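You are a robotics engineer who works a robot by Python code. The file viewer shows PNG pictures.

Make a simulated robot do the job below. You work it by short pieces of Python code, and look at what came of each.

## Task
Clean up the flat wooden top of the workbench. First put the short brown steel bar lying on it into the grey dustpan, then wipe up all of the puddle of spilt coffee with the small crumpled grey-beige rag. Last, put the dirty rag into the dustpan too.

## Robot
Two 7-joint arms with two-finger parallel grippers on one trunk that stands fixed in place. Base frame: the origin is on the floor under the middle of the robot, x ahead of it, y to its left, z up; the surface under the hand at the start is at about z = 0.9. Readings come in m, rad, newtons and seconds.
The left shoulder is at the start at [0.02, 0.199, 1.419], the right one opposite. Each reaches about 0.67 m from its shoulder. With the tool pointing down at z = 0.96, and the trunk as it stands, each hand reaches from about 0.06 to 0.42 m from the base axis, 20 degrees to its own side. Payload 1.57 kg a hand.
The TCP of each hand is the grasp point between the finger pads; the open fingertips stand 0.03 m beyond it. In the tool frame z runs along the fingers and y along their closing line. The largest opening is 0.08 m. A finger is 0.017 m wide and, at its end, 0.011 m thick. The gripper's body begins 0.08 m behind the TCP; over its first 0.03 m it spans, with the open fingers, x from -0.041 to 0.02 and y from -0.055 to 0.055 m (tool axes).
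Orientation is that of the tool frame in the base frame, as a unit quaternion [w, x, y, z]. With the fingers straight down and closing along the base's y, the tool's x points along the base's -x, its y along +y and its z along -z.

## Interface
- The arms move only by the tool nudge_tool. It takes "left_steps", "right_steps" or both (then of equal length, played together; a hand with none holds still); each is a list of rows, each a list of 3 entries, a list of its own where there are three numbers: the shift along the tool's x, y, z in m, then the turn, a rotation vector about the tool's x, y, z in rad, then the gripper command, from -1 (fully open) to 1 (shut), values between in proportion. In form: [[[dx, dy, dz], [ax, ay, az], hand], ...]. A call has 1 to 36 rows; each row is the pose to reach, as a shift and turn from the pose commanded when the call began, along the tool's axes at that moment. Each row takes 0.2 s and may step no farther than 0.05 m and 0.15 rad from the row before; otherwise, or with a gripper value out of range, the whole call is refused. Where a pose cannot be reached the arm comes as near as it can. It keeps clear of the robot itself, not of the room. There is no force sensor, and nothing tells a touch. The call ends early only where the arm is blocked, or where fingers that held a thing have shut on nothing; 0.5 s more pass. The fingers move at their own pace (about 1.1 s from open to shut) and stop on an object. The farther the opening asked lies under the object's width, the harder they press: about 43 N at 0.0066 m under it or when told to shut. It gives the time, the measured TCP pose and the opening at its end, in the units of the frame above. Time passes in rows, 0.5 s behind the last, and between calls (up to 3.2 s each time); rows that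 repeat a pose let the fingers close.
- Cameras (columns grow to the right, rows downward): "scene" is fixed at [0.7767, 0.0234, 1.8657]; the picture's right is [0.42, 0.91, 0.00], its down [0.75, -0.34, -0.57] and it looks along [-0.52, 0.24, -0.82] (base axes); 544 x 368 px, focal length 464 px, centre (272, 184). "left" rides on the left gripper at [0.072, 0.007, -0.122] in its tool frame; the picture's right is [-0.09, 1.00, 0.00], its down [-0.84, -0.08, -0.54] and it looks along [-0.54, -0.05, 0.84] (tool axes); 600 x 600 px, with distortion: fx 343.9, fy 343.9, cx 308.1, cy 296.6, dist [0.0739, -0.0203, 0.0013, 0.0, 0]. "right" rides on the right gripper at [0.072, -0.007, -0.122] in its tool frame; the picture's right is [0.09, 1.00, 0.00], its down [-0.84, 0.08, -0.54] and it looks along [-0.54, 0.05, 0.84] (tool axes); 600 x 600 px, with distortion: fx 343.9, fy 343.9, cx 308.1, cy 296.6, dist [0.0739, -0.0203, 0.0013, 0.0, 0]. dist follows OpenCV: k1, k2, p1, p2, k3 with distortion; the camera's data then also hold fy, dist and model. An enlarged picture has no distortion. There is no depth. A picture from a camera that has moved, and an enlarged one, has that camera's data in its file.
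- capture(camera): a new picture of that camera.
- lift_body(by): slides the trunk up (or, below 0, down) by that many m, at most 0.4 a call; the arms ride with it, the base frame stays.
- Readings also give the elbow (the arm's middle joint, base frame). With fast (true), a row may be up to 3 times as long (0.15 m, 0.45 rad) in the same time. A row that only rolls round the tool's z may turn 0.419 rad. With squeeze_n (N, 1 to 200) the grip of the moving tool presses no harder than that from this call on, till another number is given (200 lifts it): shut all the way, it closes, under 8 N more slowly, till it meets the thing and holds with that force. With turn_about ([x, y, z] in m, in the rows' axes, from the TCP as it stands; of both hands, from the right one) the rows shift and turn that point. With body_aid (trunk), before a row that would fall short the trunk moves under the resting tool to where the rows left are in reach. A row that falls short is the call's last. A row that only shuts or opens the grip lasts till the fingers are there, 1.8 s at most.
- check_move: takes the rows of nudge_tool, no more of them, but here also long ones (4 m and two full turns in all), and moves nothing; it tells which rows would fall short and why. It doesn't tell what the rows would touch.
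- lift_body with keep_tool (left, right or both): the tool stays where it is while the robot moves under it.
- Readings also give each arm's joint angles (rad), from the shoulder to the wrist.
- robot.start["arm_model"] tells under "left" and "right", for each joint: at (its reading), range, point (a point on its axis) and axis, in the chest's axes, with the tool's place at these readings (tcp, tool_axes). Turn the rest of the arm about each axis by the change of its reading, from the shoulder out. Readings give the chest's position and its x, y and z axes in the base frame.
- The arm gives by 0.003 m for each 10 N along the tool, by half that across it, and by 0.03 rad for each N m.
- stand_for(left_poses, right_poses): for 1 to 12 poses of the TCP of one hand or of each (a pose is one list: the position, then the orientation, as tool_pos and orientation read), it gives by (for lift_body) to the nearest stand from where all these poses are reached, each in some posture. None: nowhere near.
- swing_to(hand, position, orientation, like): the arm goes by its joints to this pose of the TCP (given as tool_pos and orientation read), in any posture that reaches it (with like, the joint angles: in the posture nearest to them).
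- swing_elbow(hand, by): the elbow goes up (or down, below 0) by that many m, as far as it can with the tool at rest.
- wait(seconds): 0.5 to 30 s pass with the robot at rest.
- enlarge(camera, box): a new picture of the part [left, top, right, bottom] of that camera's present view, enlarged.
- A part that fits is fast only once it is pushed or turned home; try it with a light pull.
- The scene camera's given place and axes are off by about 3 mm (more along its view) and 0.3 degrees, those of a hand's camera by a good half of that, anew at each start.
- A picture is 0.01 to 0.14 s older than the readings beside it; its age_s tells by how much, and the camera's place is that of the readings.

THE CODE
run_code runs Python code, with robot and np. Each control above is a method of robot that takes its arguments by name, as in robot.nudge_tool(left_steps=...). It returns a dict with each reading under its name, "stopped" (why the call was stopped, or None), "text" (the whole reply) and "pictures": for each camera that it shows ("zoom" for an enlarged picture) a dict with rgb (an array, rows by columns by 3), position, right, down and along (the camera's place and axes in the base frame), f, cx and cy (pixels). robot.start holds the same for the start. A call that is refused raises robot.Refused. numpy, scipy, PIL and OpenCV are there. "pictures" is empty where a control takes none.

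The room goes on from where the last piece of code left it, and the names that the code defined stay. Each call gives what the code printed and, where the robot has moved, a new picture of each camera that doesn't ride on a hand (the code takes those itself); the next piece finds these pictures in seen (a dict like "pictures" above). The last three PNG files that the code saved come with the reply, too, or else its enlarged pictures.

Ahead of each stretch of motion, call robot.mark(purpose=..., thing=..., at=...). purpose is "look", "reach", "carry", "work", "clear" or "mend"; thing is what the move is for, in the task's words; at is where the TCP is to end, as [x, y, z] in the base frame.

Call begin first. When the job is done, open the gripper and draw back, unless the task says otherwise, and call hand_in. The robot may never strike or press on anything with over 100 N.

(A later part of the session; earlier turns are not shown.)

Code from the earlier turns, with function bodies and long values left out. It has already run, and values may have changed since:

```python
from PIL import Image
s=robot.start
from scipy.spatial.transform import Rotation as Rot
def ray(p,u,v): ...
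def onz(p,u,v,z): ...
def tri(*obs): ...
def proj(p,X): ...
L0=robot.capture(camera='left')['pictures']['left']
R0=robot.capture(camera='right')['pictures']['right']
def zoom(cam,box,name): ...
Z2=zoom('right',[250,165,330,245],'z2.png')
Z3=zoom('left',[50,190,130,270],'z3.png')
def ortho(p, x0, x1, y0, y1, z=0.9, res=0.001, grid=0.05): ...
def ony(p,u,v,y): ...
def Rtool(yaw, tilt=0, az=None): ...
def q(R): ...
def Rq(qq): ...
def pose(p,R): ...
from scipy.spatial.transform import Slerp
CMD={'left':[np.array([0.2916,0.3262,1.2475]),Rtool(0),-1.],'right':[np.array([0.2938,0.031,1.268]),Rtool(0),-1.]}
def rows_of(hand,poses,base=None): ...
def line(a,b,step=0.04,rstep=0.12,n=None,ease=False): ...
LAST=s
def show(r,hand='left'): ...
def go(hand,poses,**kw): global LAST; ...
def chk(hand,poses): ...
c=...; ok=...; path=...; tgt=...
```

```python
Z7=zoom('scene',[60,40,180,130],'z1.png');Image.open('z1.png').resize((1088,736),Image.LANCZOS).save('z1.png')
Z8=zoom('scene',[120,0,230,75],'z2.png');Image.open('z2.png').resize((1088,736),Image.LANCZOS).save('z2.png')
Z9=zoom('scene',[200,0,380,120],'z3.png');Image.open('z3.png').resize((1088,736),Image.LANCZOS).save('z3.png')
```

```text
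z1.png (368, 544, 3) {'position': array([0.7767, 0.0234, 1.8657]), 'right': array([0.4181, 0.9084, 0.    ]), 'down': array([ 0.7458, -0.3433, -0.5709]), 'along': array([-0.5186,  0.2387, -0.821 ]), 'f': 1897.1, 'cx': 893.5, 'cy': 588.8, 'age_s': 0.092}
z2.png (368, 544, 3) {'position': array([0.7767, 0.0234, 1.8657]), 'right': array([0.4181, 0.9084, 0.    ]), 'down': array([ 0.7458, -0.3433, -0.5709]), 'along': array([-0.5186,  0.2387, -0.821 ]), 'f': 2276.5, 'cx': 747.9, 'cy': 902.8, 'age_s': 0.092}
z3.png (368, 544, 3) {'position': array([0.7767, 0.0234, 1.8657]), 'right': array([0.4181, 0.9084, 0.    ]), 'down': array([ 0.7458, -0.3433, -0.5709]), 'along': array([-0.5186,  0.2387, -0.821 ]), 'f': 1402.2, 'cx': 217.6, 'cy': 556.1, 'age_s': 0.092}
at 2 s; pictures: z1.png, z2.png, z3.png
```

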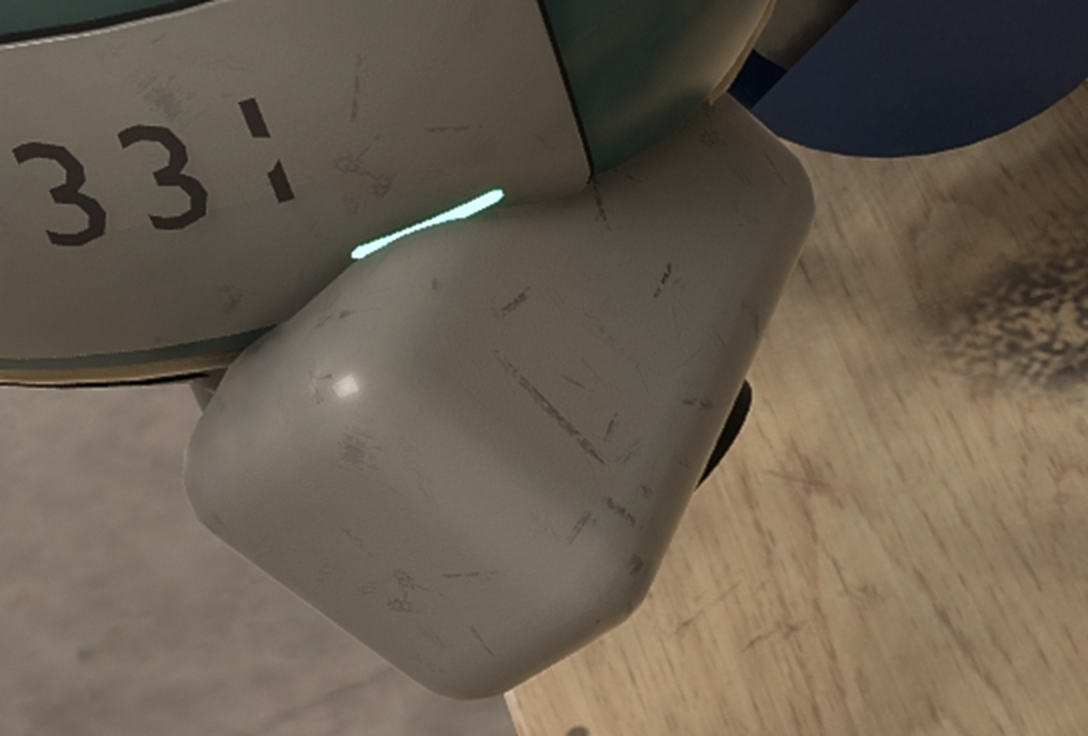

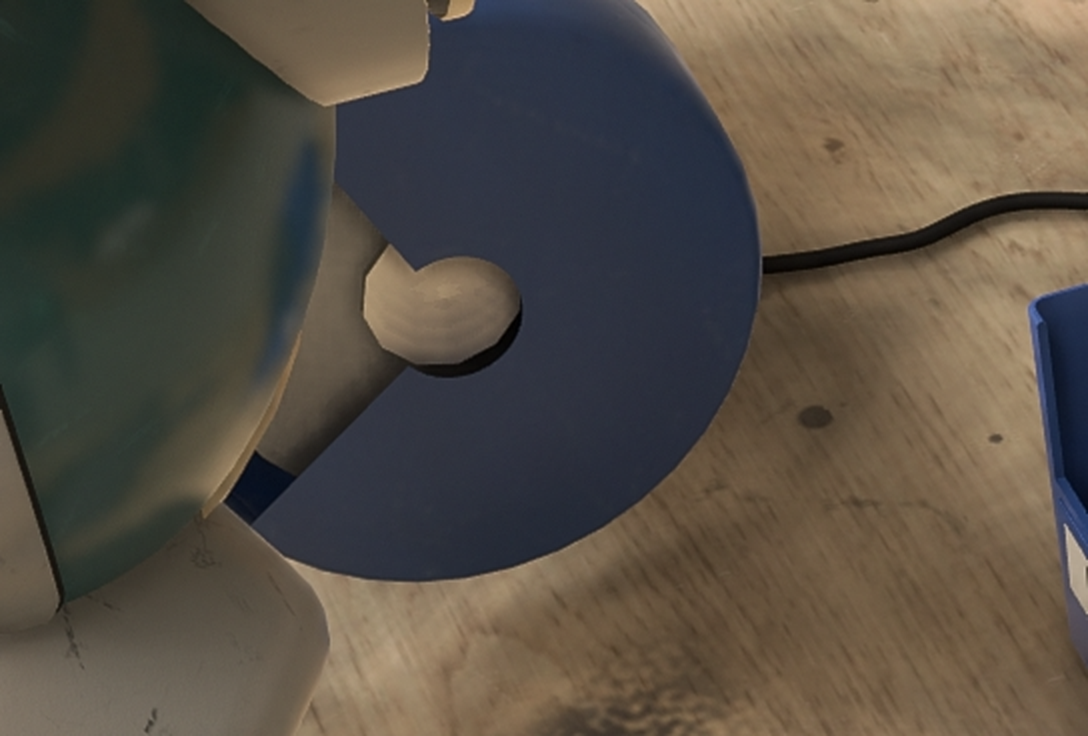

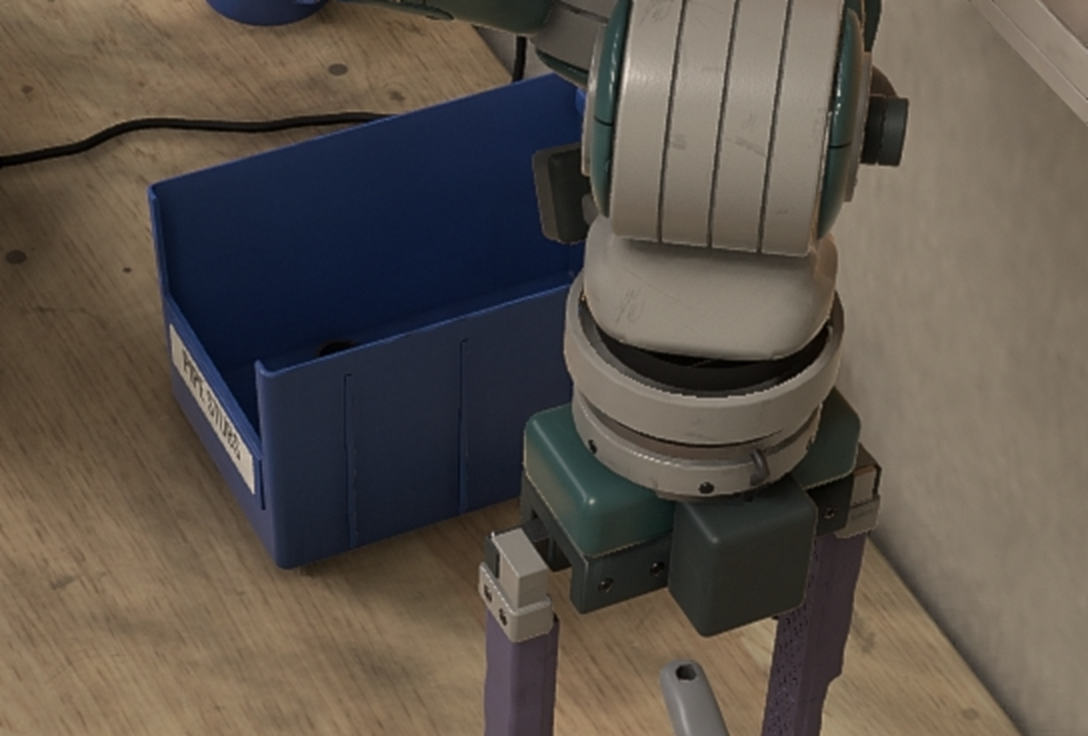

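```python
TA=zoom('scene',[60,40,180,130],'ta.png'); TA2=zoom('scene',[0,0,180,130],'ta2.png')
c0=LAST['chest position'][2]
robot.mark(purpose='reach',thing='short brown steel bar',at=[0.383,0.011,0.932])
r=robot.lift_body(by=-0.08);LAST=r;show(r);show(r,'right')
dz=r['chest position'][2]-c0;print(dz)
for h in CMD: CMD[h][0]=CMD[h][0]+[0,0,-0.08]
TB=zoom('scene',[60,40,180,150],'tb.png')
Image.fromarray(np.hstack([TA['rgb'],TB['rgb']])).resize((1632,552),Image.LANCZOS).save('z1.png')
```

```text
ta.png (368, 544, 3) {'position': array([0.7767, 0.0234, 1.8657]), 'right': array([0.4181, 0.9084, 0.    ]), 'down': array([ 0.7458, -0.3433, -0.5709]), 'along': array([-0.5186,  0.2387, -0.821 ]), 'f': 1897.1, 'cx': 893.5, 'cy': 588.8, 'age_s': 0.092}
ta2.png (368, 544, 3) {'position': array([0.7767, 0.0234, 1.8657]), 'right': array([0.4181, 0.9084, 0.    ]), 'down': array([ 0.7458, -0.3433, -0.5709]), 'along': array([-0.5186,  0.2387, -0.821 ]), 'f': 1313.4, 'cx': 770.0, 'cy': 520.9, 'age_s': 0.092}
t 3.9 stopped None | pos [0.2917, 0.3253, 1.168] q [0.0, 0.001, 1.0, 0.0] gap 0.08 
 joints [0.805, 1.18, -0.468, 1.948, 1.443, -2.011, 0.586] elbow [0.11, 0.4136, 1.2879] chest [0.0007, 0.0003, 1.3411]
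t 3.9 stopped None | pos [0.3811, -0.2099, 1.2001] q [0.161, -0.209, 0.931, 0.254] gap 0.0801 
 joints [1.009, 1.018, -0.651, 1.689, -1.431, 1.543, -3.014] elbow [0.1497, -0.392, 1.2851] chest [0.0007, 0.0003, 1.3411]
-0.07960000000000012
tb.png (368, 544, 3) {'position': array([0.7767, 0.0234, 1.8657]), 'right': array([0.4181, 0.9084, 0.    ]), 'down': array([ 0.7458, -0.3433, -0.5709]), 'along': array([-0.5186,  0.2387, -0.821 ]), 'f': 1552.2, 'cx': 780.5, 'cy': 481.7, 'age_s': 0.084}
at 4 s; pictures: scene, ta2.png, tb.png, z1.png
```

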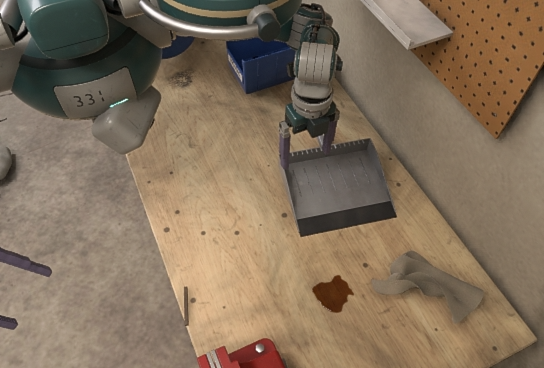

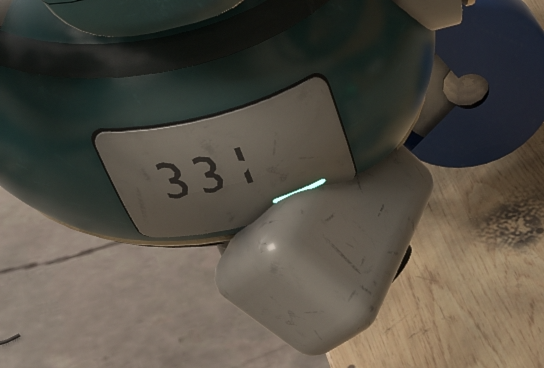

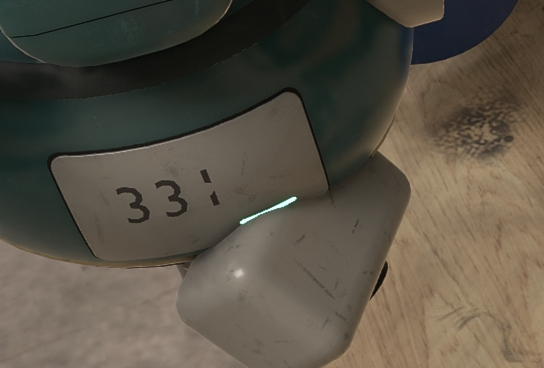

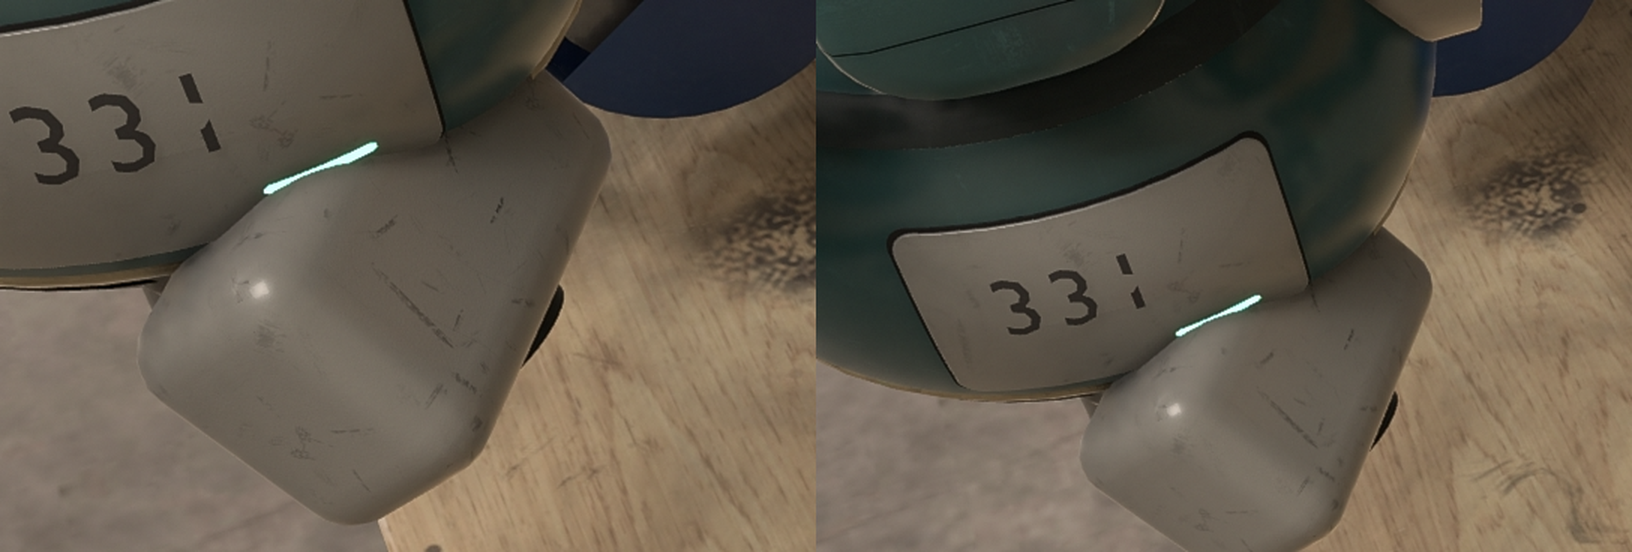

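```python
TB2=zoom('scene',[75,75,185,160],'tb.png')
TBs=dict(TB2);TBs['position']=TB2['position']-np.array([0.0014,0.0005,dz])
TBo=dict(TB);TBo['position']=TBs['position']
def pr(n,a,b): print(n,tri((TA,a[0]/1.5,a[1]/1.5),(TBo,(b[0]-816)/1.5,b[1]/1.5)))
pr('light L',(266,191),(1178,334));pr('light R',(376,146),(1259,298))
pr('scratch',(499,205),(1350,337));pr('black top',(560,286),(1395,391));pr('black bottom',(524,366),(1373,448));pr('mark',(477,424),(1340,496))
pr('scr end',(452,346),(1319,446));pr('corner',(610,150),(1432,285))
Image.fromarray(np.hstack([TA['rgb'],TB2['rgb']])).resize((1632,552),Image.LANCZOS).save('z1.png')
```

```text
tb.png (368, 544, 3) {'position': array([0.7767, 0.0234, 1.8657]), 'right': array([0.4181, 0.9084, 0.    ]), 'down': array([ 0.7458, -0.3433, -0.5709]), 'along': array([-0.5186,  0.2387, -0.821 ]), 'f': 2008.7, 'cx': 886.8, 'cy': 471.9, 'age_s': 0.084}
light L (array([0.1319, 0.0074, 1.353 ]), [0.0004, 0.0004])
light R (array([0.1262, 0.0379, 1.3527]), [0.0006, 0.0006])
scratch (array([0.13  , 0.0637, 1.3255]), [0.0006, 0.0006])
black top (array([0.1238, 0.0739, 1.286 ]), [0.0005, 0.0005])
black bottom (array([0.1278, 0.0581, 1.2644]), [0.0007, 0.0007])
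mark (array([0.1551, 0.0393, 1.2741]), [0.0009, 0.0009])
scr end (array([0.1671, 0.0388, 1.3153]), [0.0, 0.0])
corner (array([0.0879, 0.1021, 1.2983]), [0.0005, 0.0005])
at 4 s; pictures: tb.png, z1.png
```

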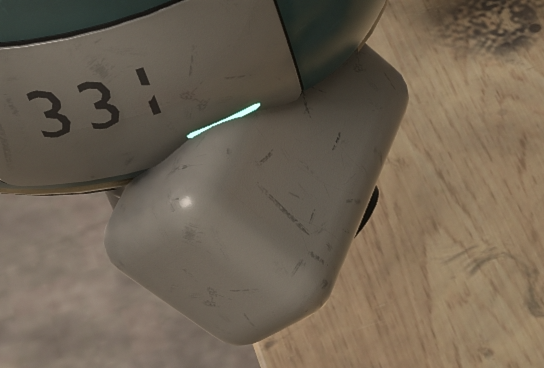

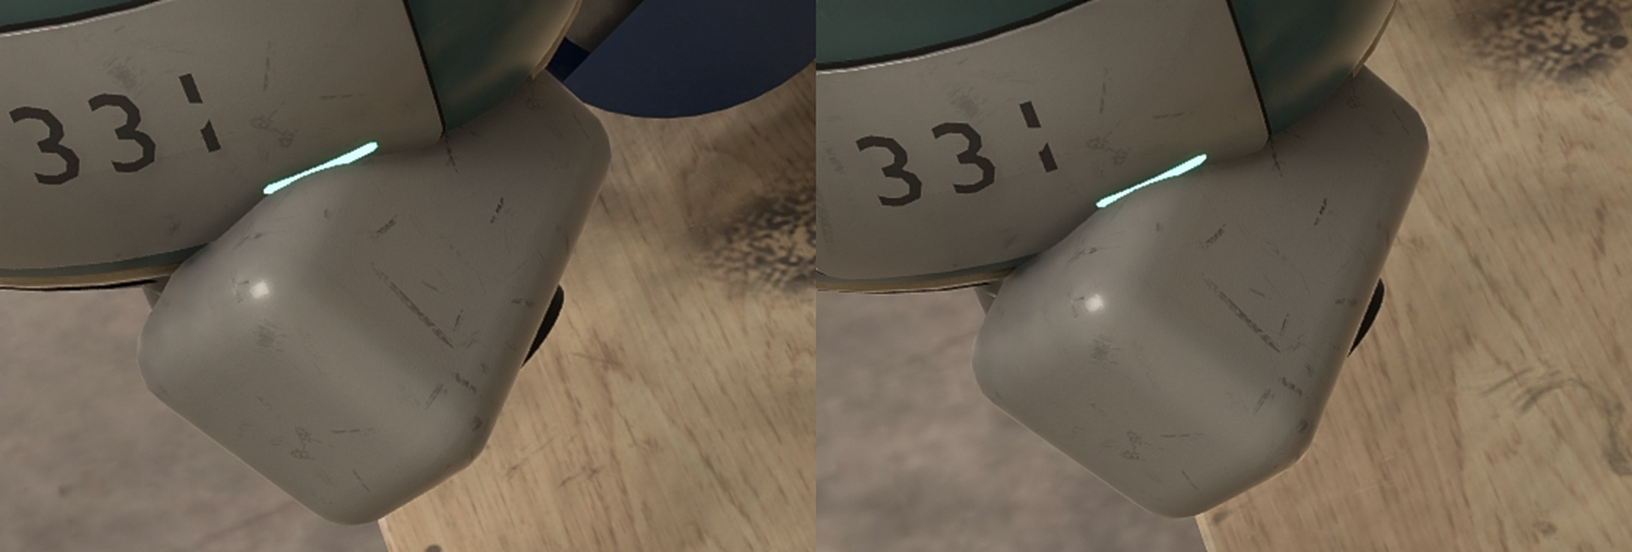

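```python
from scipy.optimize import least_squares
AM=s['arm_model']['left'];AT=np.array(AM['at']);PT=np.array(AM['point']);AX=np.array(AM['axis']);RG=np.array(AM['range'])
def fk(qj):
    R=Rot.identity();t=np.zeros(3);pts=[]
    for i in range(7):
        pts.append(R.apply(PT[i])+t)
        Ri=Rot.from_rotvec(AX[i]/np.linalg.norm(AX[i])*(qj[i]-AT[i]))
        t=t+R.apply(PT[i]-Ri.apply(PT[i]));R=R*Ri
    return R.apply(AM['tcp'])+t,R*Rot.from_matrix(np.array(AM['tool_axes']).T),np.array(pts)
def ik(p,R,cz,q0):
    def f(x):
        a,b,_=fk(x); return np.r_[(a+[0,0,cz]-p)*10,(b*R.inv()).as_rotvec()*2,(x-q0)*0.01]
    o=least_squares(f,np.clip(q0,RG[:,0]+1e-3,RG[:,1]-1e-3),bounds=(RG[:,0],RG[:,1]))
    a,b,pts=fk(o.x); return o.x,np.linalg.norm(a+[0,0,cz]-p),pts[3]+[0,0,cz]
for e in (0.035,0.2,0.4,0.6,0.8,1.0):
    x=AT.copy();x[3]=e;_,_,pts=fk(x);print(e,np.linalg.norm(pts[5]-pts[1]).round(4))
def tcp_from_tip(tip,R): return np.array(tip)-R.apply([0,0,0.03])
q0=np.array(LAST['left_joint angles'])
for cz in (1.24,1.2,1.17,1.14):
    print('chest',cz)
    for n,tip,R in (('bar',[.383,.011,.9015],Rtool(-17)),('pan',[.24,.43,.91],Rtool(10)),('panhi',[.24,.45,1.06],Rtool(10)),('rag40',[.545,.495,.908],Rtool(29,40)),('rag45',[.545,.495,.908],Rtool(29,45)),('rag50',[.545,.495,.908],Rtool(29,50)),('pud25',[.55,.33,.908],Rtool(15,25))):
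        x,e,el=ik(tcp_from_tip(tip,R),R,cz,q0);print('  ',n,x.round(2),round(e,4),el.round(2))
```

```text
0.035 0.4609
0.2 0.463
0.4 0.4613
0.6 0.455
0.8 0.4442
1.0 0.4289
chest 1.24
   bar [ 1.04 -0.01 -1.09  1.09  0.88 -1.7   0.62] 0.0 [0.23 0.17 1.13]
   pan [-0.22  1.04  0.33  1.77  1.08 -1.74  0.19] 0.0 [0.02 0.41 1.12]
   panhi [-0.16  1.4   0.58  1.73  1.45 -2.01  0.24] 0.0 [0.04 0.44 1.21]
   rag40 [ 1.12  0.57 -0.85  0.23  0.92 -0.59  0.17] 0.0072 [0.22 0.31 1.16]
   rag45 [ 1.04  0.61 -0.83  0.34  0.82 -0.53  0.3 ] 0.0002 [0.21 0.32 1.15]
   rag50 [ 0.88  0.68 -0.73  0.6   0.56 -0.52  0.56] 0.0 [0.18 0.34 1.13]
   pud25 [ 1.16  0.42 -0.89  0.49  0.84 -1.04  0.28] 0.0001 [0.23 0.28 1.16]
chest 1.2
   bar [ 1.11  0.01 -1.06  1.17  0.93 -1.8   0.66] 0.0 [0.24 0.18 1.11]
   pan [-0.13  1.03  0.42  1.83  1.09 -1.93  0.19] 0.0 [0.03 0.41 1.08]
   panhi [ 0.87  1.63 -0.5   1.67  1.65 -1.94  0.25] 0.0 [0.03 0.44 1.22]
   rag40 [ 1.15  0.65 -0.82  0.4   0.84 -0.76  0.25] 0.0001 [0.21 0.33 1.13]
   rag45 [ 0.97  0.74 -0.74  0.7   0.68 -0.75  0.46] 0.0 [0.19 0.35 1.11]
   rag50 [ 0.85  0.78 -0.67  0.85  0.54 -0.7   0.6 ] 0.0 [0.17 0.36 1.1 ]
   pud25 [ 1.18  0.49 -0.86  0.69  0.82 -1.2   0.34] 0.0 [0.23 0.3  1.13]
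chest 1.17
   bar [ 1.17  0.01 -1.03  1.2   0.98 -1.87  0.69] 0.0 [0.25 0.18 1.09]
   pan [ 0.7   1.72 -0.88  1.85  1.64 -1.37  0.33] 0.0 [0.02 0.44 1.19]
   panhi [ 0.27  1.75  0.08  1.6   1.77 -1.92  0.22] 0.0 [0.03 0.43 1.22]
   rag40 [ 1.14  0.72 -0.78  0.6   0.78 -0.89  0.32] 0.0 [0.2  0.34 1.11]
   rag45 [ 0.99  0.79 -0.71  0.82  0.67 -0.86  0.47] 0.0 [0.18 0.36 1.09]
   rag50 [ 0.87  0.83 -0.65  0.96  0.55 -0.8   0.6 ] 0.0 [0.17 0.36 1.07]
   pud25 [ 1.22  0.52 -0.85  0.76  0.82 -1.29  0.36] 0.0 [0.23 0.3  1.11]
chest 1.14
   bar [ 1.24  0.   -1.01  1.21  1.03 -1.94  0.71] 0.0 [0.25 0.18 1.08]
   pan [ 0.77  1.74 -0.83  1.85  1.67 -1.48  0.33] 0.0 [0.02 0.44 1.17]
   panhi [ 0.15  1.89  0.16  1.52  1.88 -1.9   0.17] 0.0 [0.03 0.42 1.22]
   rag40 [ 1.18  0.76 -0.76  0.68  0.76 -1.    0.34] 0.0 [0.2  0.35 1.09]
   rag45 [ 1.03  0.83 -0.69  0.89  0.68 -0.96  0.47] 0.0 [0.18 0.36 1.07]
   rag50 [ 0.91  0.87 -0.64  1.03  0.58 -0.9   0.58] 0.0 [0.16 0.37 1.05]
   pud25 [ 1.28  0.54 -0.84  0.79  0.83 -1.37  0.36] 0.0 [0.23 0.3  1.1 ]
at 4 s; pictures: none, as the robot has not moved
```

```python
robot.mark(purpose='reach',thing='short brown steel bar',at=[0.383,0.011,0.932])
r=robot.lift_body(by=-0.15);LAST=r;show(r)
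for h in CMD: CMD[h][0]=CMD[h][0]+[0,0,-0.15]
print(r['text'])
if not r['stopped']:
    CMD['left'][0]=np.array(r['left_tool_pos'])
    Rb=Rtool(-17.1)
    path=line(CMD['left'],[[0.383,0.011,0.985],Rb,0.1],step=0.048,ease=True)
    c=chk('left',path+line(path[-1],[[0.383,0.011,0.9315],Rb,0.1]))
    if 'every row' in c['text']:
        go('left',path)
        L1=robot.capture(camera='left')['pictures']['left'];Image.fromarray(L1['rgb']).save('left.png')
        R1=robot.capture(camera='right')['pictures']['right'];Image.fromarray(R1['rgb']).save('right.png')
        ZL=zoom('left',[200,60,420,280],'z1.png')
```

```text
t 6.3 stopped None | pos [0.2919, 0.3252, 1.0197] q [0.0, 0.001, 1.0, 0.0] gap 0.08 
 joints [0.806, 1.18, -0.468, 1.948, 1.445, -2.012, 0.586] elbow [0.1087, 0.4153, 1.1377] chest [-0.0011, -0.0006, 1.1897]
time: 6.3
left_tool_pos: [0.2919, 0.3252, 1.0197]
left_orientation: [0.0, 0.001, 1.0, 0.0]
left_finger_gap: 0.08
left_joint angles: [0.806, 1.18, -0.468, 1.948, 1.445, -2.012, 0.586]
left_elbow: [0.1087, 0.4153, 1.1377]
right_tool_pos: [0.3812, -0.2097, 1.0504]
right_orientation: [0.161, -0.209, 0.931, 0.254]
right_finger_gap: 0.0801
right_joint angles: [1.012, 1.018, -0.653, 1.689, -1.429, 1.545, -3.012]
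right_elbow: [0.1502, -0.3922, 1.1321]
trunk travel left (down, up): [-0.564, 0.676]
chest position: [-0.0011, -0.0006, 1.1897]
chest axes: [[1.0, 0.0, 0.0], [0.0, 1.0, 0.0], [0.0, 0.0, 1.0]]
every row is in reach
t 8.9 stopped None | pos [0.3847, 0.0121, 0.9833] q [-0.002, 0.15, 0.989, 0.001] gap 0.0373 
 joints [1.485, 0.089, -1.403, 1.197, 1.435, -1.693, 0.792] elbow [0.262, 0.1946, 1.1704] chest [-0.0, -0.0011, 1.1871]
 err [ 0.0017  0.0011 -0.0017] rot [ 0.003  0.004 -0.003]
z1.png (600, 600, 3) {'position': array([0.3178, 0.0383, 1.1055]), 'right': array([0.383 , 0.9238, 0.0011]), 'down': array([ 0.7777, -0.3231,  0.5393]), 'along': array([ 0.4984, -0.2058, -0.8421]), 'f': 944.8, 'cx': 294.8, 'cy': 639.2, 'age_s': 0.025}
at 9 s; pictures: scene, left.png, right.png, z1.png
```

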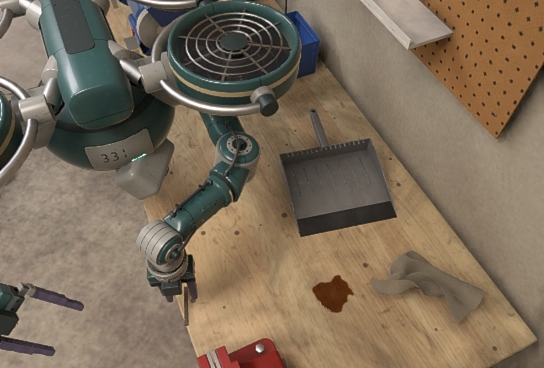

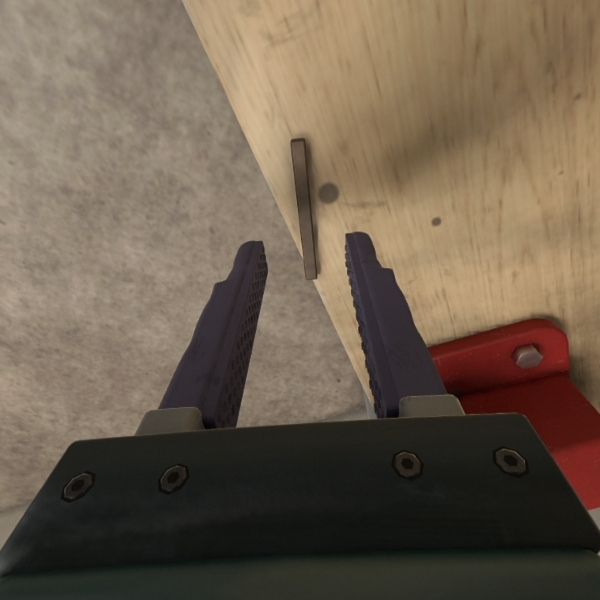

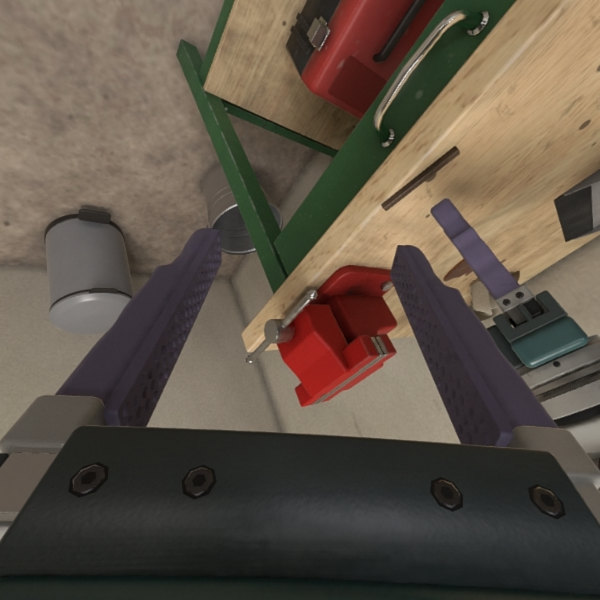

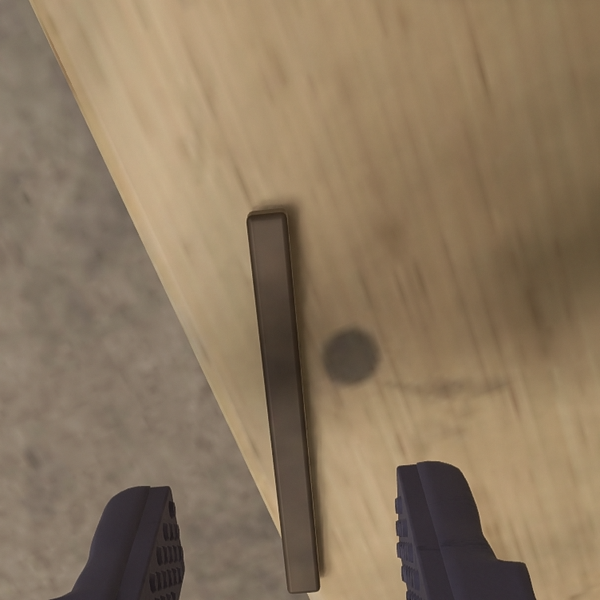

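```python
print('knot',tri((ZL,351,356),(Z3,380,269)),tri((ZL,351,356),(Z2,380,275),(Z3,380,269)))
print('near',tri((ZL,267,216),(Z3,257,108)),onz(ZL,267,216,.907))
print('far',tri((ZL,303,591),(Z3,313,520)),onz(ZL,303,591,.907))
ZR=zoom('right',[370,130,490,250],'z2.png')
r=robot.capture(camera='left');print(r['text'])
```

```text
knot (array([0.3776, 0.0272, 0.8989]), [0.0004, 0.0004]) (array([0.3767, 0.0279, 0.8998]), [0.0006, 0.0012, 0.0009])
near (array([0.3438, 0.0222, 0.906 ]), [0.0005, 0.0005]) [0.34321999 0.02213399 0.907     ]
far (array([ 0.4252, -0.0038,  0.9038]), [0.0002, 0.0002]) [ 0.42326957 -0.0030842   0.907     ]
z2.png (600, 600, 3) {'position': array([ 0.2979, -0.304 ,  1.1193]), 'right': array([-0.545 ,  0.7548,  0.365 ]), 'down': array([0.5808, 0.026 , 0.8137]), 'along': array([ 0.6047,  0.6554, -0.4526]), 'f': 1747.1, 'cx': -308.2, 'cy': 833.0, 'age_s': 0.032}
taken
at 9 s; pictures: z2.png
```

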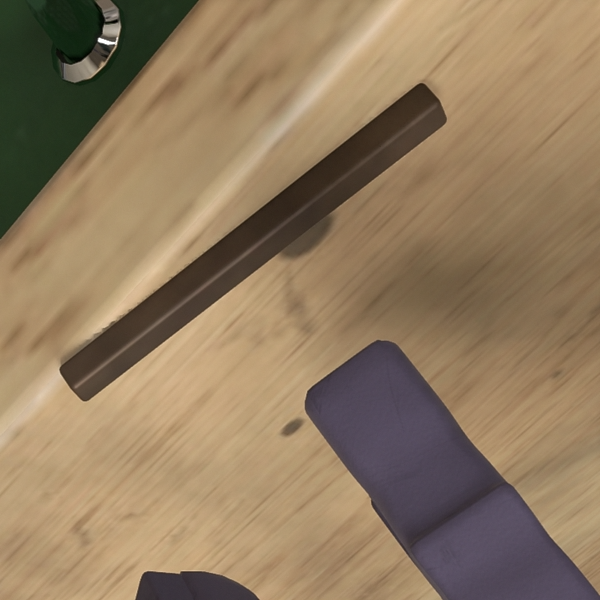

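```python
def onplane(p,u,v,P,n):
    o,d=ray(p,u,v);n=np.array(n);return o+d*((np.array(P)-o)@n)/(d@n)
ny=Rb.apply([0,1,0]);bc=np.array([0.384,0.0095,0.9]);tp=np.array(LAST['left_tool_pos'])
print('bar bottom',onplane(ZR,240,222,bc-ny*0.0036,ny),'bar top edge',onplane(ZR,258,246,bc-ny*0.0036,ny),'far top',onplane(ZR,268,262,bc+ny*0.0036,ny))
for w in (0.007,0.011): print('tip',onplane(ZR,345,362,tp-ny*(0.0187+w),ny))
print('tip by own cam',onplane(ZL,168,487,tp-ny*0.0187,ny),onplane(ZL,398,466,tp+ny*0.0187,ny))
print('small knot',tri((ZR,292,427),(L1,436,221.5)))
```

```text
bar bottom [0.3791547  0.0072241  0.89987911] bar top edge [0.37923224 0.00720025 0.90711408] far top [0.38138581 0.01407074 0.90692069]
tip [ 0.37465404 -0.01169813  0.95109789]
tip [ 0.37363725 -0.01557033  0.95332611]
tip by own cam [ 3.63123653e-01 -8.27154392e-04  9.74604340e-01] [0.39012964 0.02999453 0.93437488]
small knot (array([0.4183, 0.0818, 0.9002]), [0.0004, 0.0004])
at 9 s; pictures: none, as the robot has not moved
```

```python
CMD['left'][0]=np.array([0.3835,0.012,0.983])
robot.mark(purpose='reach',thing='short brown steel bar',at=[0.384,0.0095,0.932])
Rb=Rtool(-17.4)
g=[np.array([0.3835,0.0097,0.9321]),Rb,0.3]
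path=line(CMD['left'],g,n=5,ease=True)+[[g[0],Rb,1.]]
go('left',path,squeeze_n=30)
def snap(cam,name=None):
    p=robot.capture(camera=cam)['pictures'][cam];Image.fromarray(p['rgb']).save((name or cam)+'.png');return p
L2=snap('left');ZR=zoom('right',[370,130,490,250],'z2.png')
```

```text
t 11.8 stopped None | pos [0.3819, 0.0078, 0.9315] q [0.0, 0.149, 0.989, 0.001] gap 0.0067 
 joints [1.375, 0.079, -1.454, 1.175, 1.351, -1.588, 0.782] elbow [0.2558, 0.1914, 1.1447] chest [-0.0, -0.001, 1.1871]
 err [-0.0016 -0.0019 -0.0006] rot [ 0.002 -0.     0.005]
z2.png (600, 600, 3) {'position': array([ 0.2979, -0.3039,  1.1192]), 'right': array([-0.545 ,  0.7546,  0.3653]), 'down': array([0.581 , 0.0258, 0.8136]), 'along': array([ 0.6045,  0.6557, -0.4525]), 'f': 1747.1, 'cx': -308.2, 'cy': 833.0, 'age_s': 0.036}
at 12 s; pictures: scene, left.png, z2.png
```

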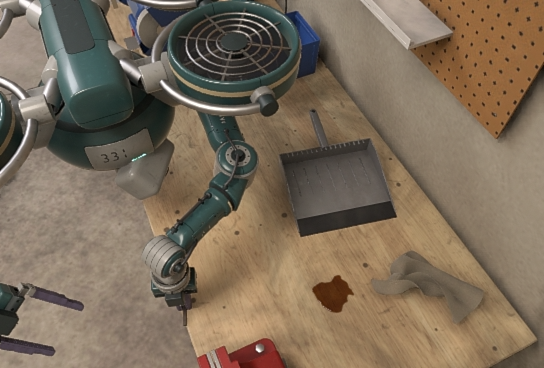

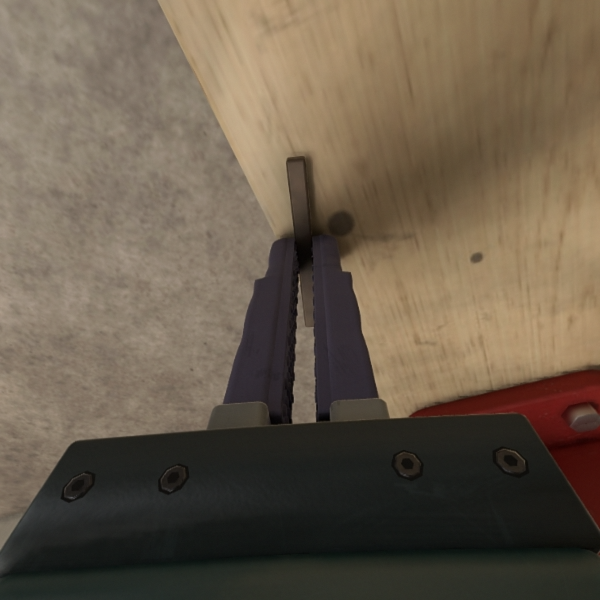

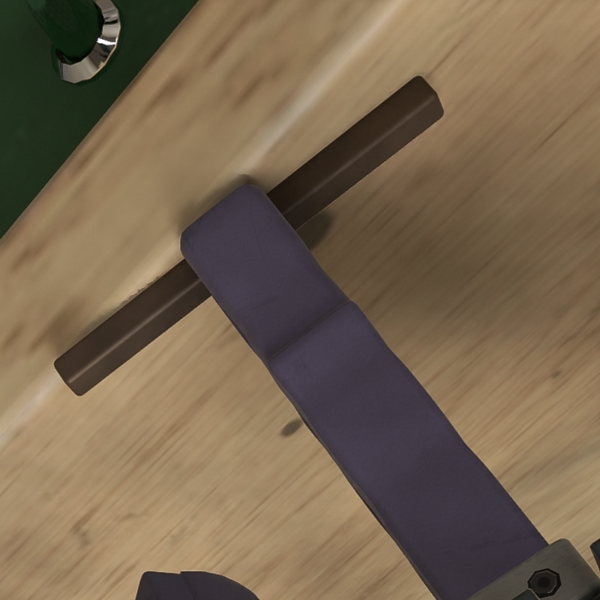

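```python
ZP=zoom('scene',[270,130,410,240],'z1.png');Image.open('z1.png').resize((1088,736),Image.LANCZOS).save('z1.png')
Image.fromarray(L0['rgb'][0:220,270:600]).resize((1320,880),Image.LANCZOS).save('z2.png')
Image.fromarray(R0['rgb'][0:240,480:600]).resize((480,960),Image.LANCZOS).save('z3.png')
```

```text
z1.png (368, 544, 3) {'position': array([0.7767, 0.0234, 1.8657]), 'right': array([0.4181, 0.9084, 0.    ]), 'down': array([ 0.7458, -0.3433, -0.5709]), 'along': array([-0.5186,  0.2387, -0.821 ]), 'f': 1552.2, 'cx': 44.5, 'cy': 180.7, 'age_s': 0.097}
at 12 s; pictures: z1.png, z2.png, z3.png
```

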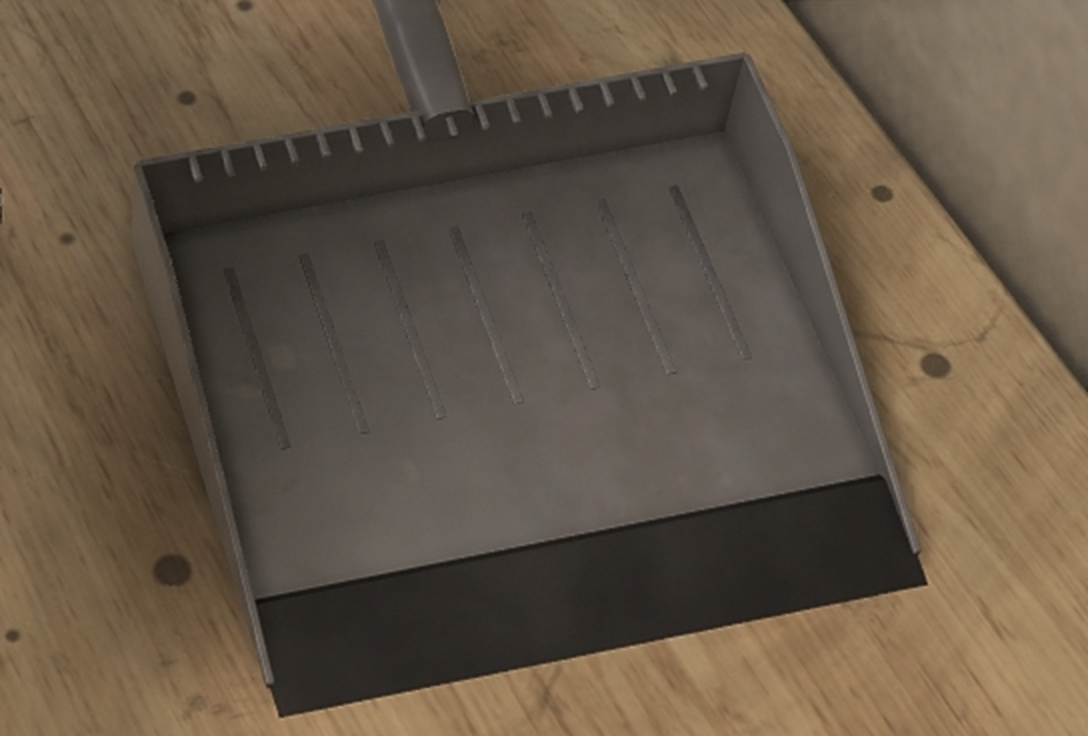

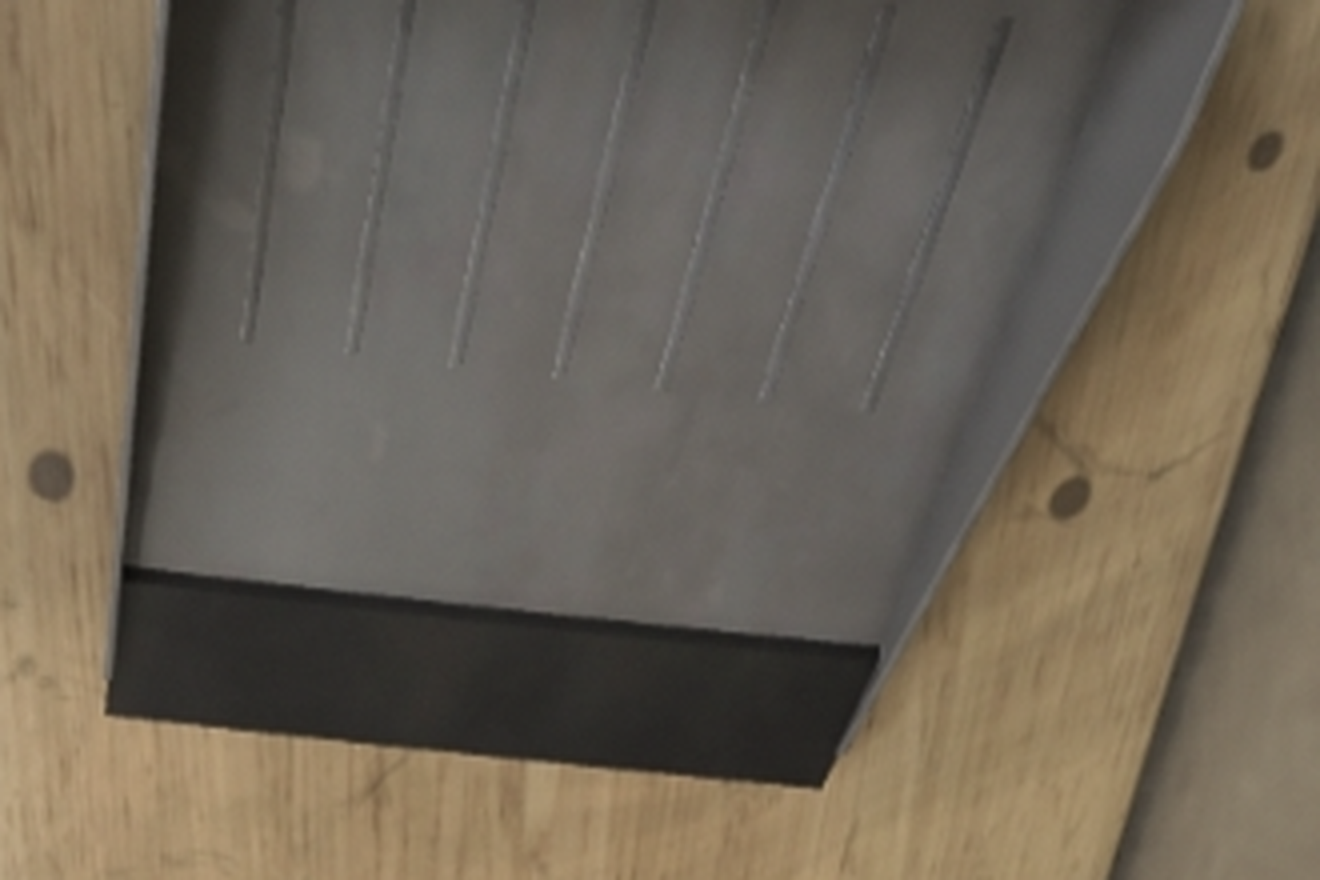

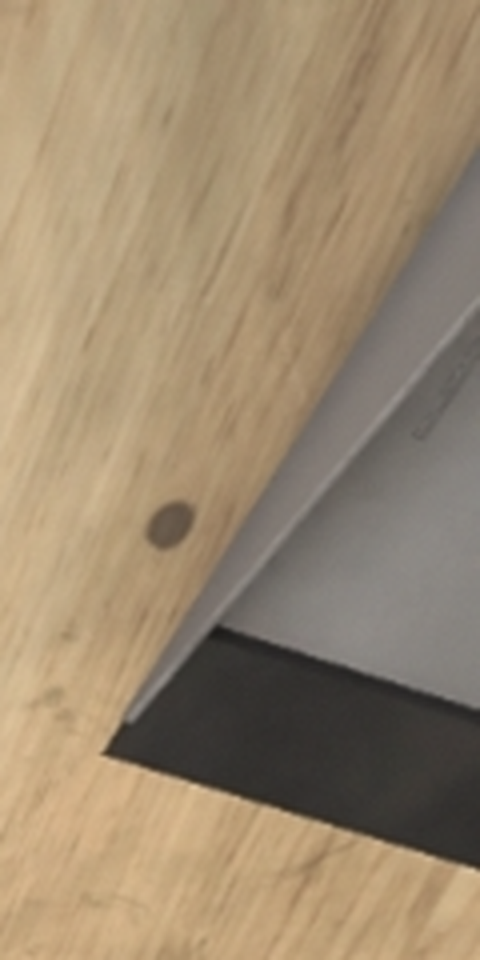

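```python
zp=lambda u,v:(ZP,u/2,v/2)
l0=lambda u,v:(L0,270+u/4,v/4)
r0=lambda u,v:(R0,480+u/4,v/4)
print('knot',tri(zp(172,570),l0(52,476)),tri(l0(52,476),r0(170,525)), onz(*zp(172,570),.9),onz(*l0(52,476),.9),onz(*r0(170,525),.9))
print('knot2',tri(zp(935,365),l0(1070,497)),onz(*zp(935,365),.9),onz(*l0(1070,497),.9))
print('lip corner',tri(zp(280,716),l0(106,713)),tri(l0(106,713),r0(103,754)))
print('rib1',tri(zp(286,447),l0(246,342)),tri(l0(246,342),r0(420,438)))
print('rib4',tri(zp(519,402),l0(558,378)))
print('rib7',tri(zp(746,358),l0(868,410)),tri(zp(674,186),l0(1007,18)))
print('lip back R',tri(zp(881,476),l0(879,650)))
print('back floor corners',onz(*zp(168,235),.903),onz(*zp(725,132),.903))
for z in (.95,.96,.97):print('back top',z,onz(*zp(138,163),z),onz(*zp(748,56),z))
from scipy.interpolate import PchipInterpolator
def smooth(wps,step=0.04,rstep=0.12,n=None,ease=True):
    P=np.array([w[0] for w in wps],float);Rs=Rot.concatenate([w[1] for w in wps]);G=[w[2] for w in wps]
    d=[max(np.linalg.norm(P[i+1]-P[i])/step,(Rs[i].inv()*Rs[i+1]).magnitude()/rstep,1e-3) for i in range(len(P)-1)]
    T=np.r_[0,np.cumsum(d)];f=PchipInterpolator(T,P);sl=Slerp(T,Rs)
    if n is None:n=int(np.ceil(T[-1]))+(3 if ease else 0)
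    w=np.ones(n)
    if ease:
        for i,a in enumerate((0.25,0.55,0.85)):
            if i<n: w[i]=min(w[i],a);w[-1-i]=min(w[-1-i],a)
    ts=np.minimum(np.cumsum(w)/w.sum()*T[-1],T[-1])
    return [[f(t),sl(t),float(np.interp(t,T,G))] for t in ts]
Rp=Rtool(-11)
wps=[CMD['left'],[[0.381,0.018,0.975],Rb,1],[[0.36,0.10,1.01],Rb,1],[[0.27,0.32,1.015],Rp,1],[[0.222,0.378,0.985],Rp,1],[[0.217,0.383,0.9365],Rp,1]]
path=smooth(wps);print(np.array([p[0] for p in path]).round(3));c=chk('left',path)
```

```text
knot (array([0.2644, 0.2955, 0.9003]), [0.003, 0.003]) (array([0.2648, 0.2983, 0.9026]), [0.0009, 0.0009]) [0.26280464 0.29300706 0.9       ] [0.26593601 0.29812424 0.9       ] [0.26413032 0.2997212  0.9       ]
knot2 (array([0.3023, 0.596 , 0.9013]), [0.0021, 0.0021]) [0.30211824 0.5944267  0.9       ] [0.30280728 0.59919164 0.9       ]
lip corner (array([0.3338, 0.3042, 0.9004]), [0.0029, 0.0029]) (array([0.3339, 0.3069, 0.903 ]), [0.0005, 0.0005])
rib1 (array([0.2366, 0.3551, 0.9054]), [0.0027, 0.0027]) (array([0.2369, 0.3574, 0.9079]), [0.0008, 0.0008])
rib4 (array([0.2544, 0.4431, 0.9055]), [0.0024, 0.0024])
rib7 (array([0.2722, 0.5309, 0.9057]), [0.0025, 0.0025]) (array([0.1903, 0.5476, 0.9063]), [0.0019, 0.0019])
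lip back R (array([0.3385, 0.5475, 0.9063]), [0.0023, 0.0023])
back floor corners [0.12706822 0.35621839 0.903     ] [0.1734101  0.57986345 0.903     ]
back top 0.95 [0.12344917 0.34435993 0.95      ] [0.17422621 0.58048849 0.95      ]
back top 0.96 [0.13058307 0.34085485 0.96      ] [0.18080559 0.57440475 0.96      ]
back top 0.97 [0.13771696 0.33734978 0.97      ] [0.18738497 0.568321   0.97      ]
[[0.383 0.01  0.943]
 [0.382 0.014 0.965]
 [0.379 0.028 0.985]
 [0.37  0.063 1.003]
 [0.359 0.102 1.01 ]
 [0.348 0.138 1.012]
 [0.336 0.174 1.013]
 [0.322 0.211 1.014]
 [0.307 0.247 1.014]
 [0.291 0.281 1.015]
 [0.274 0.314 1.015]
 [0.251 0.346 1.01 ]
 [0.226 0.374 0.992]
 [0.219 0.381 0.971]
 [0.217 0.383 0.948]
 [0.217 0.383 0.936]]
every row is in reach
at 12 s; pictures: scene
```

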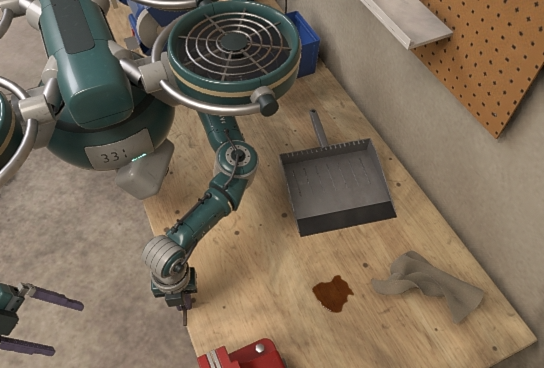

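```python
wps=[CMD['left'],[[0.381,0.018,0.975],Rb,1],[[0.36,0.10,1.01],Rb,1],[[0.27,0.32,1.015],Rp,1],[[0.218,0.378,0.99],Rp,1],[[0.212,0.383,0.9385],Rp,1]]
path=smooth(wps)
robot.mark(purpose='carry',thing='short brown steel bar',at=[0.212,0.383,0.938])
go('left',path)
L3=snap('left');ZP2=zoom('scene',[270,130,410,240],'z1.png')
```

```text
t 14.1 stopped stopped in row 10 (left hand): the held thing left the tool; the commanded pose is now the measured one | pos [0.3013, 0.2569, 1.0143] q [0.0, 0.113, 0.994, -0.003] gap 0.0001 
 joints [1.393, 1.138, -1.21, 2.023, 1.593, -1.778, 0.648] elbow [0.1429, 0.405, 1.176] chest [0.0005, -0.0004, 1.189]
 err [ 0.0893 -0.1261  0.0758] rot [-0.006  0.001 -0.034]
time: 14.1
left_tool_pos: [0.3013, 0.2569, 1.0143]
left_orientation: [0.0, 0.113, 0.994, -0.003]
left_finger_gap: 0.0001
left_joint angles: [1.393, 1.138, -1.21, 2.023, 1.593, -1.778, 0.648]
left_elbow: [0.1429, 0.405, 1.176]
right_tool_pos: [0.3805, -0.2109, 1.0502]
right_orientation: [0.161, -0.209, 0.931, 0.254]
right_finger_gap: 0.0801
right_joint angles: [1.014, 1.016, -0.653, 1.688, -1.429, 1.546, -3.014]
right_elbow: [0.1476, -0.3909, 1.1336]
left joints allow a turn about the tool's z of: [3.665, -2.269]
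trunk travel left (down, up): [-0.564, 0.676]
chest position: [0.0005, -0.0004, 1.189]
chest axes: [[1.0, 0.0, -0.0001], [0.0, 1.0, 0.0001], [0.0001, -0.0001, 1.0]]
stopped in row 10 (left hand): the held thing left the tool; the commanded pose is now the measured one
z1.png (368, 544, 3) {'position': array([0.7767, 0.0234, 1.8657]), 'right': array([0.4181, 0.9084, 0.    ]), 'down': array([ 0.7458, -0.3433, -0.5709]), 'along': array([-0.5186,  0.2387, -0.821 ]), 'f': 1552.2, 'cx': 44.5, 'cy': 180.7, 'age_s': 0.103}
at 14 s; pictures: scene, left.png, z1.png
```

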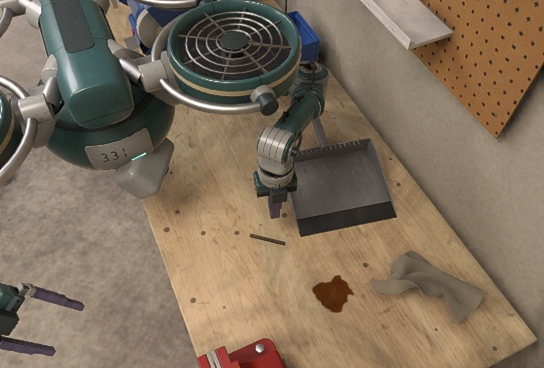

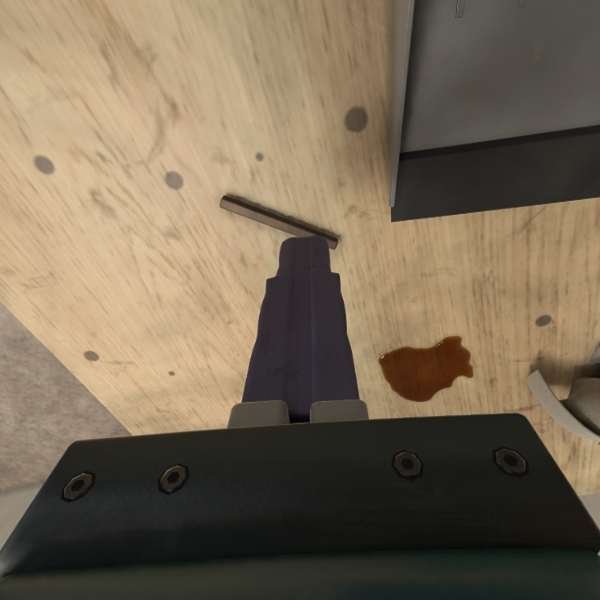

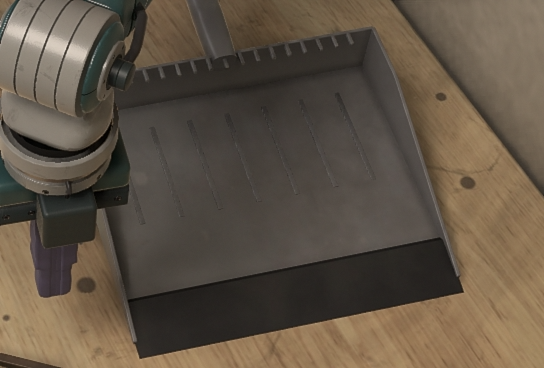

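```python
def sync(hand='left',g=None):
    CMD[hand]=[np.array(LAST[hand+'_tool_pos']),Rq(LAST[hand+'_orientation']),CMD[hand][2] if g is None else g]
sync()
ZA=zoom('left',[205,160,365,320],'z1.png')
ZB=zoom('scene',[235,190,315,250],'z2.png')
R2=snap('right')
```

```text
z1.png (600, 600, 3) {'position': array([0.2329, 0.2795, 1.1355]), 'right': array([ 0.3113,  0.9503, -0.0042]), 'down': array([ 0.7991, -0.2594,  0.5424]), 'along': array([ 0.5144, -0.1723, -0.8402]), 'f': 1297.1, 'cx': 386.0, 'cy': 511.0, 'age_s': 0.035}
z2.png (368, 544, 3) {'position': array([0.7767, 0.0234, 1.8657]), 'right': array([0.4181, 0.9084, 0.    ]), 'down': array([ 0.7458, -0.3433, -0.5709]), 'along': array([-0.5186,  0.2387, -0.821 ]), 'f': 2845.7, 'cx': 253.6, 'cy': -36.8, 'age_s': 0.103}
at 14 s; pictures: z1.png, z2.png, right.png
```

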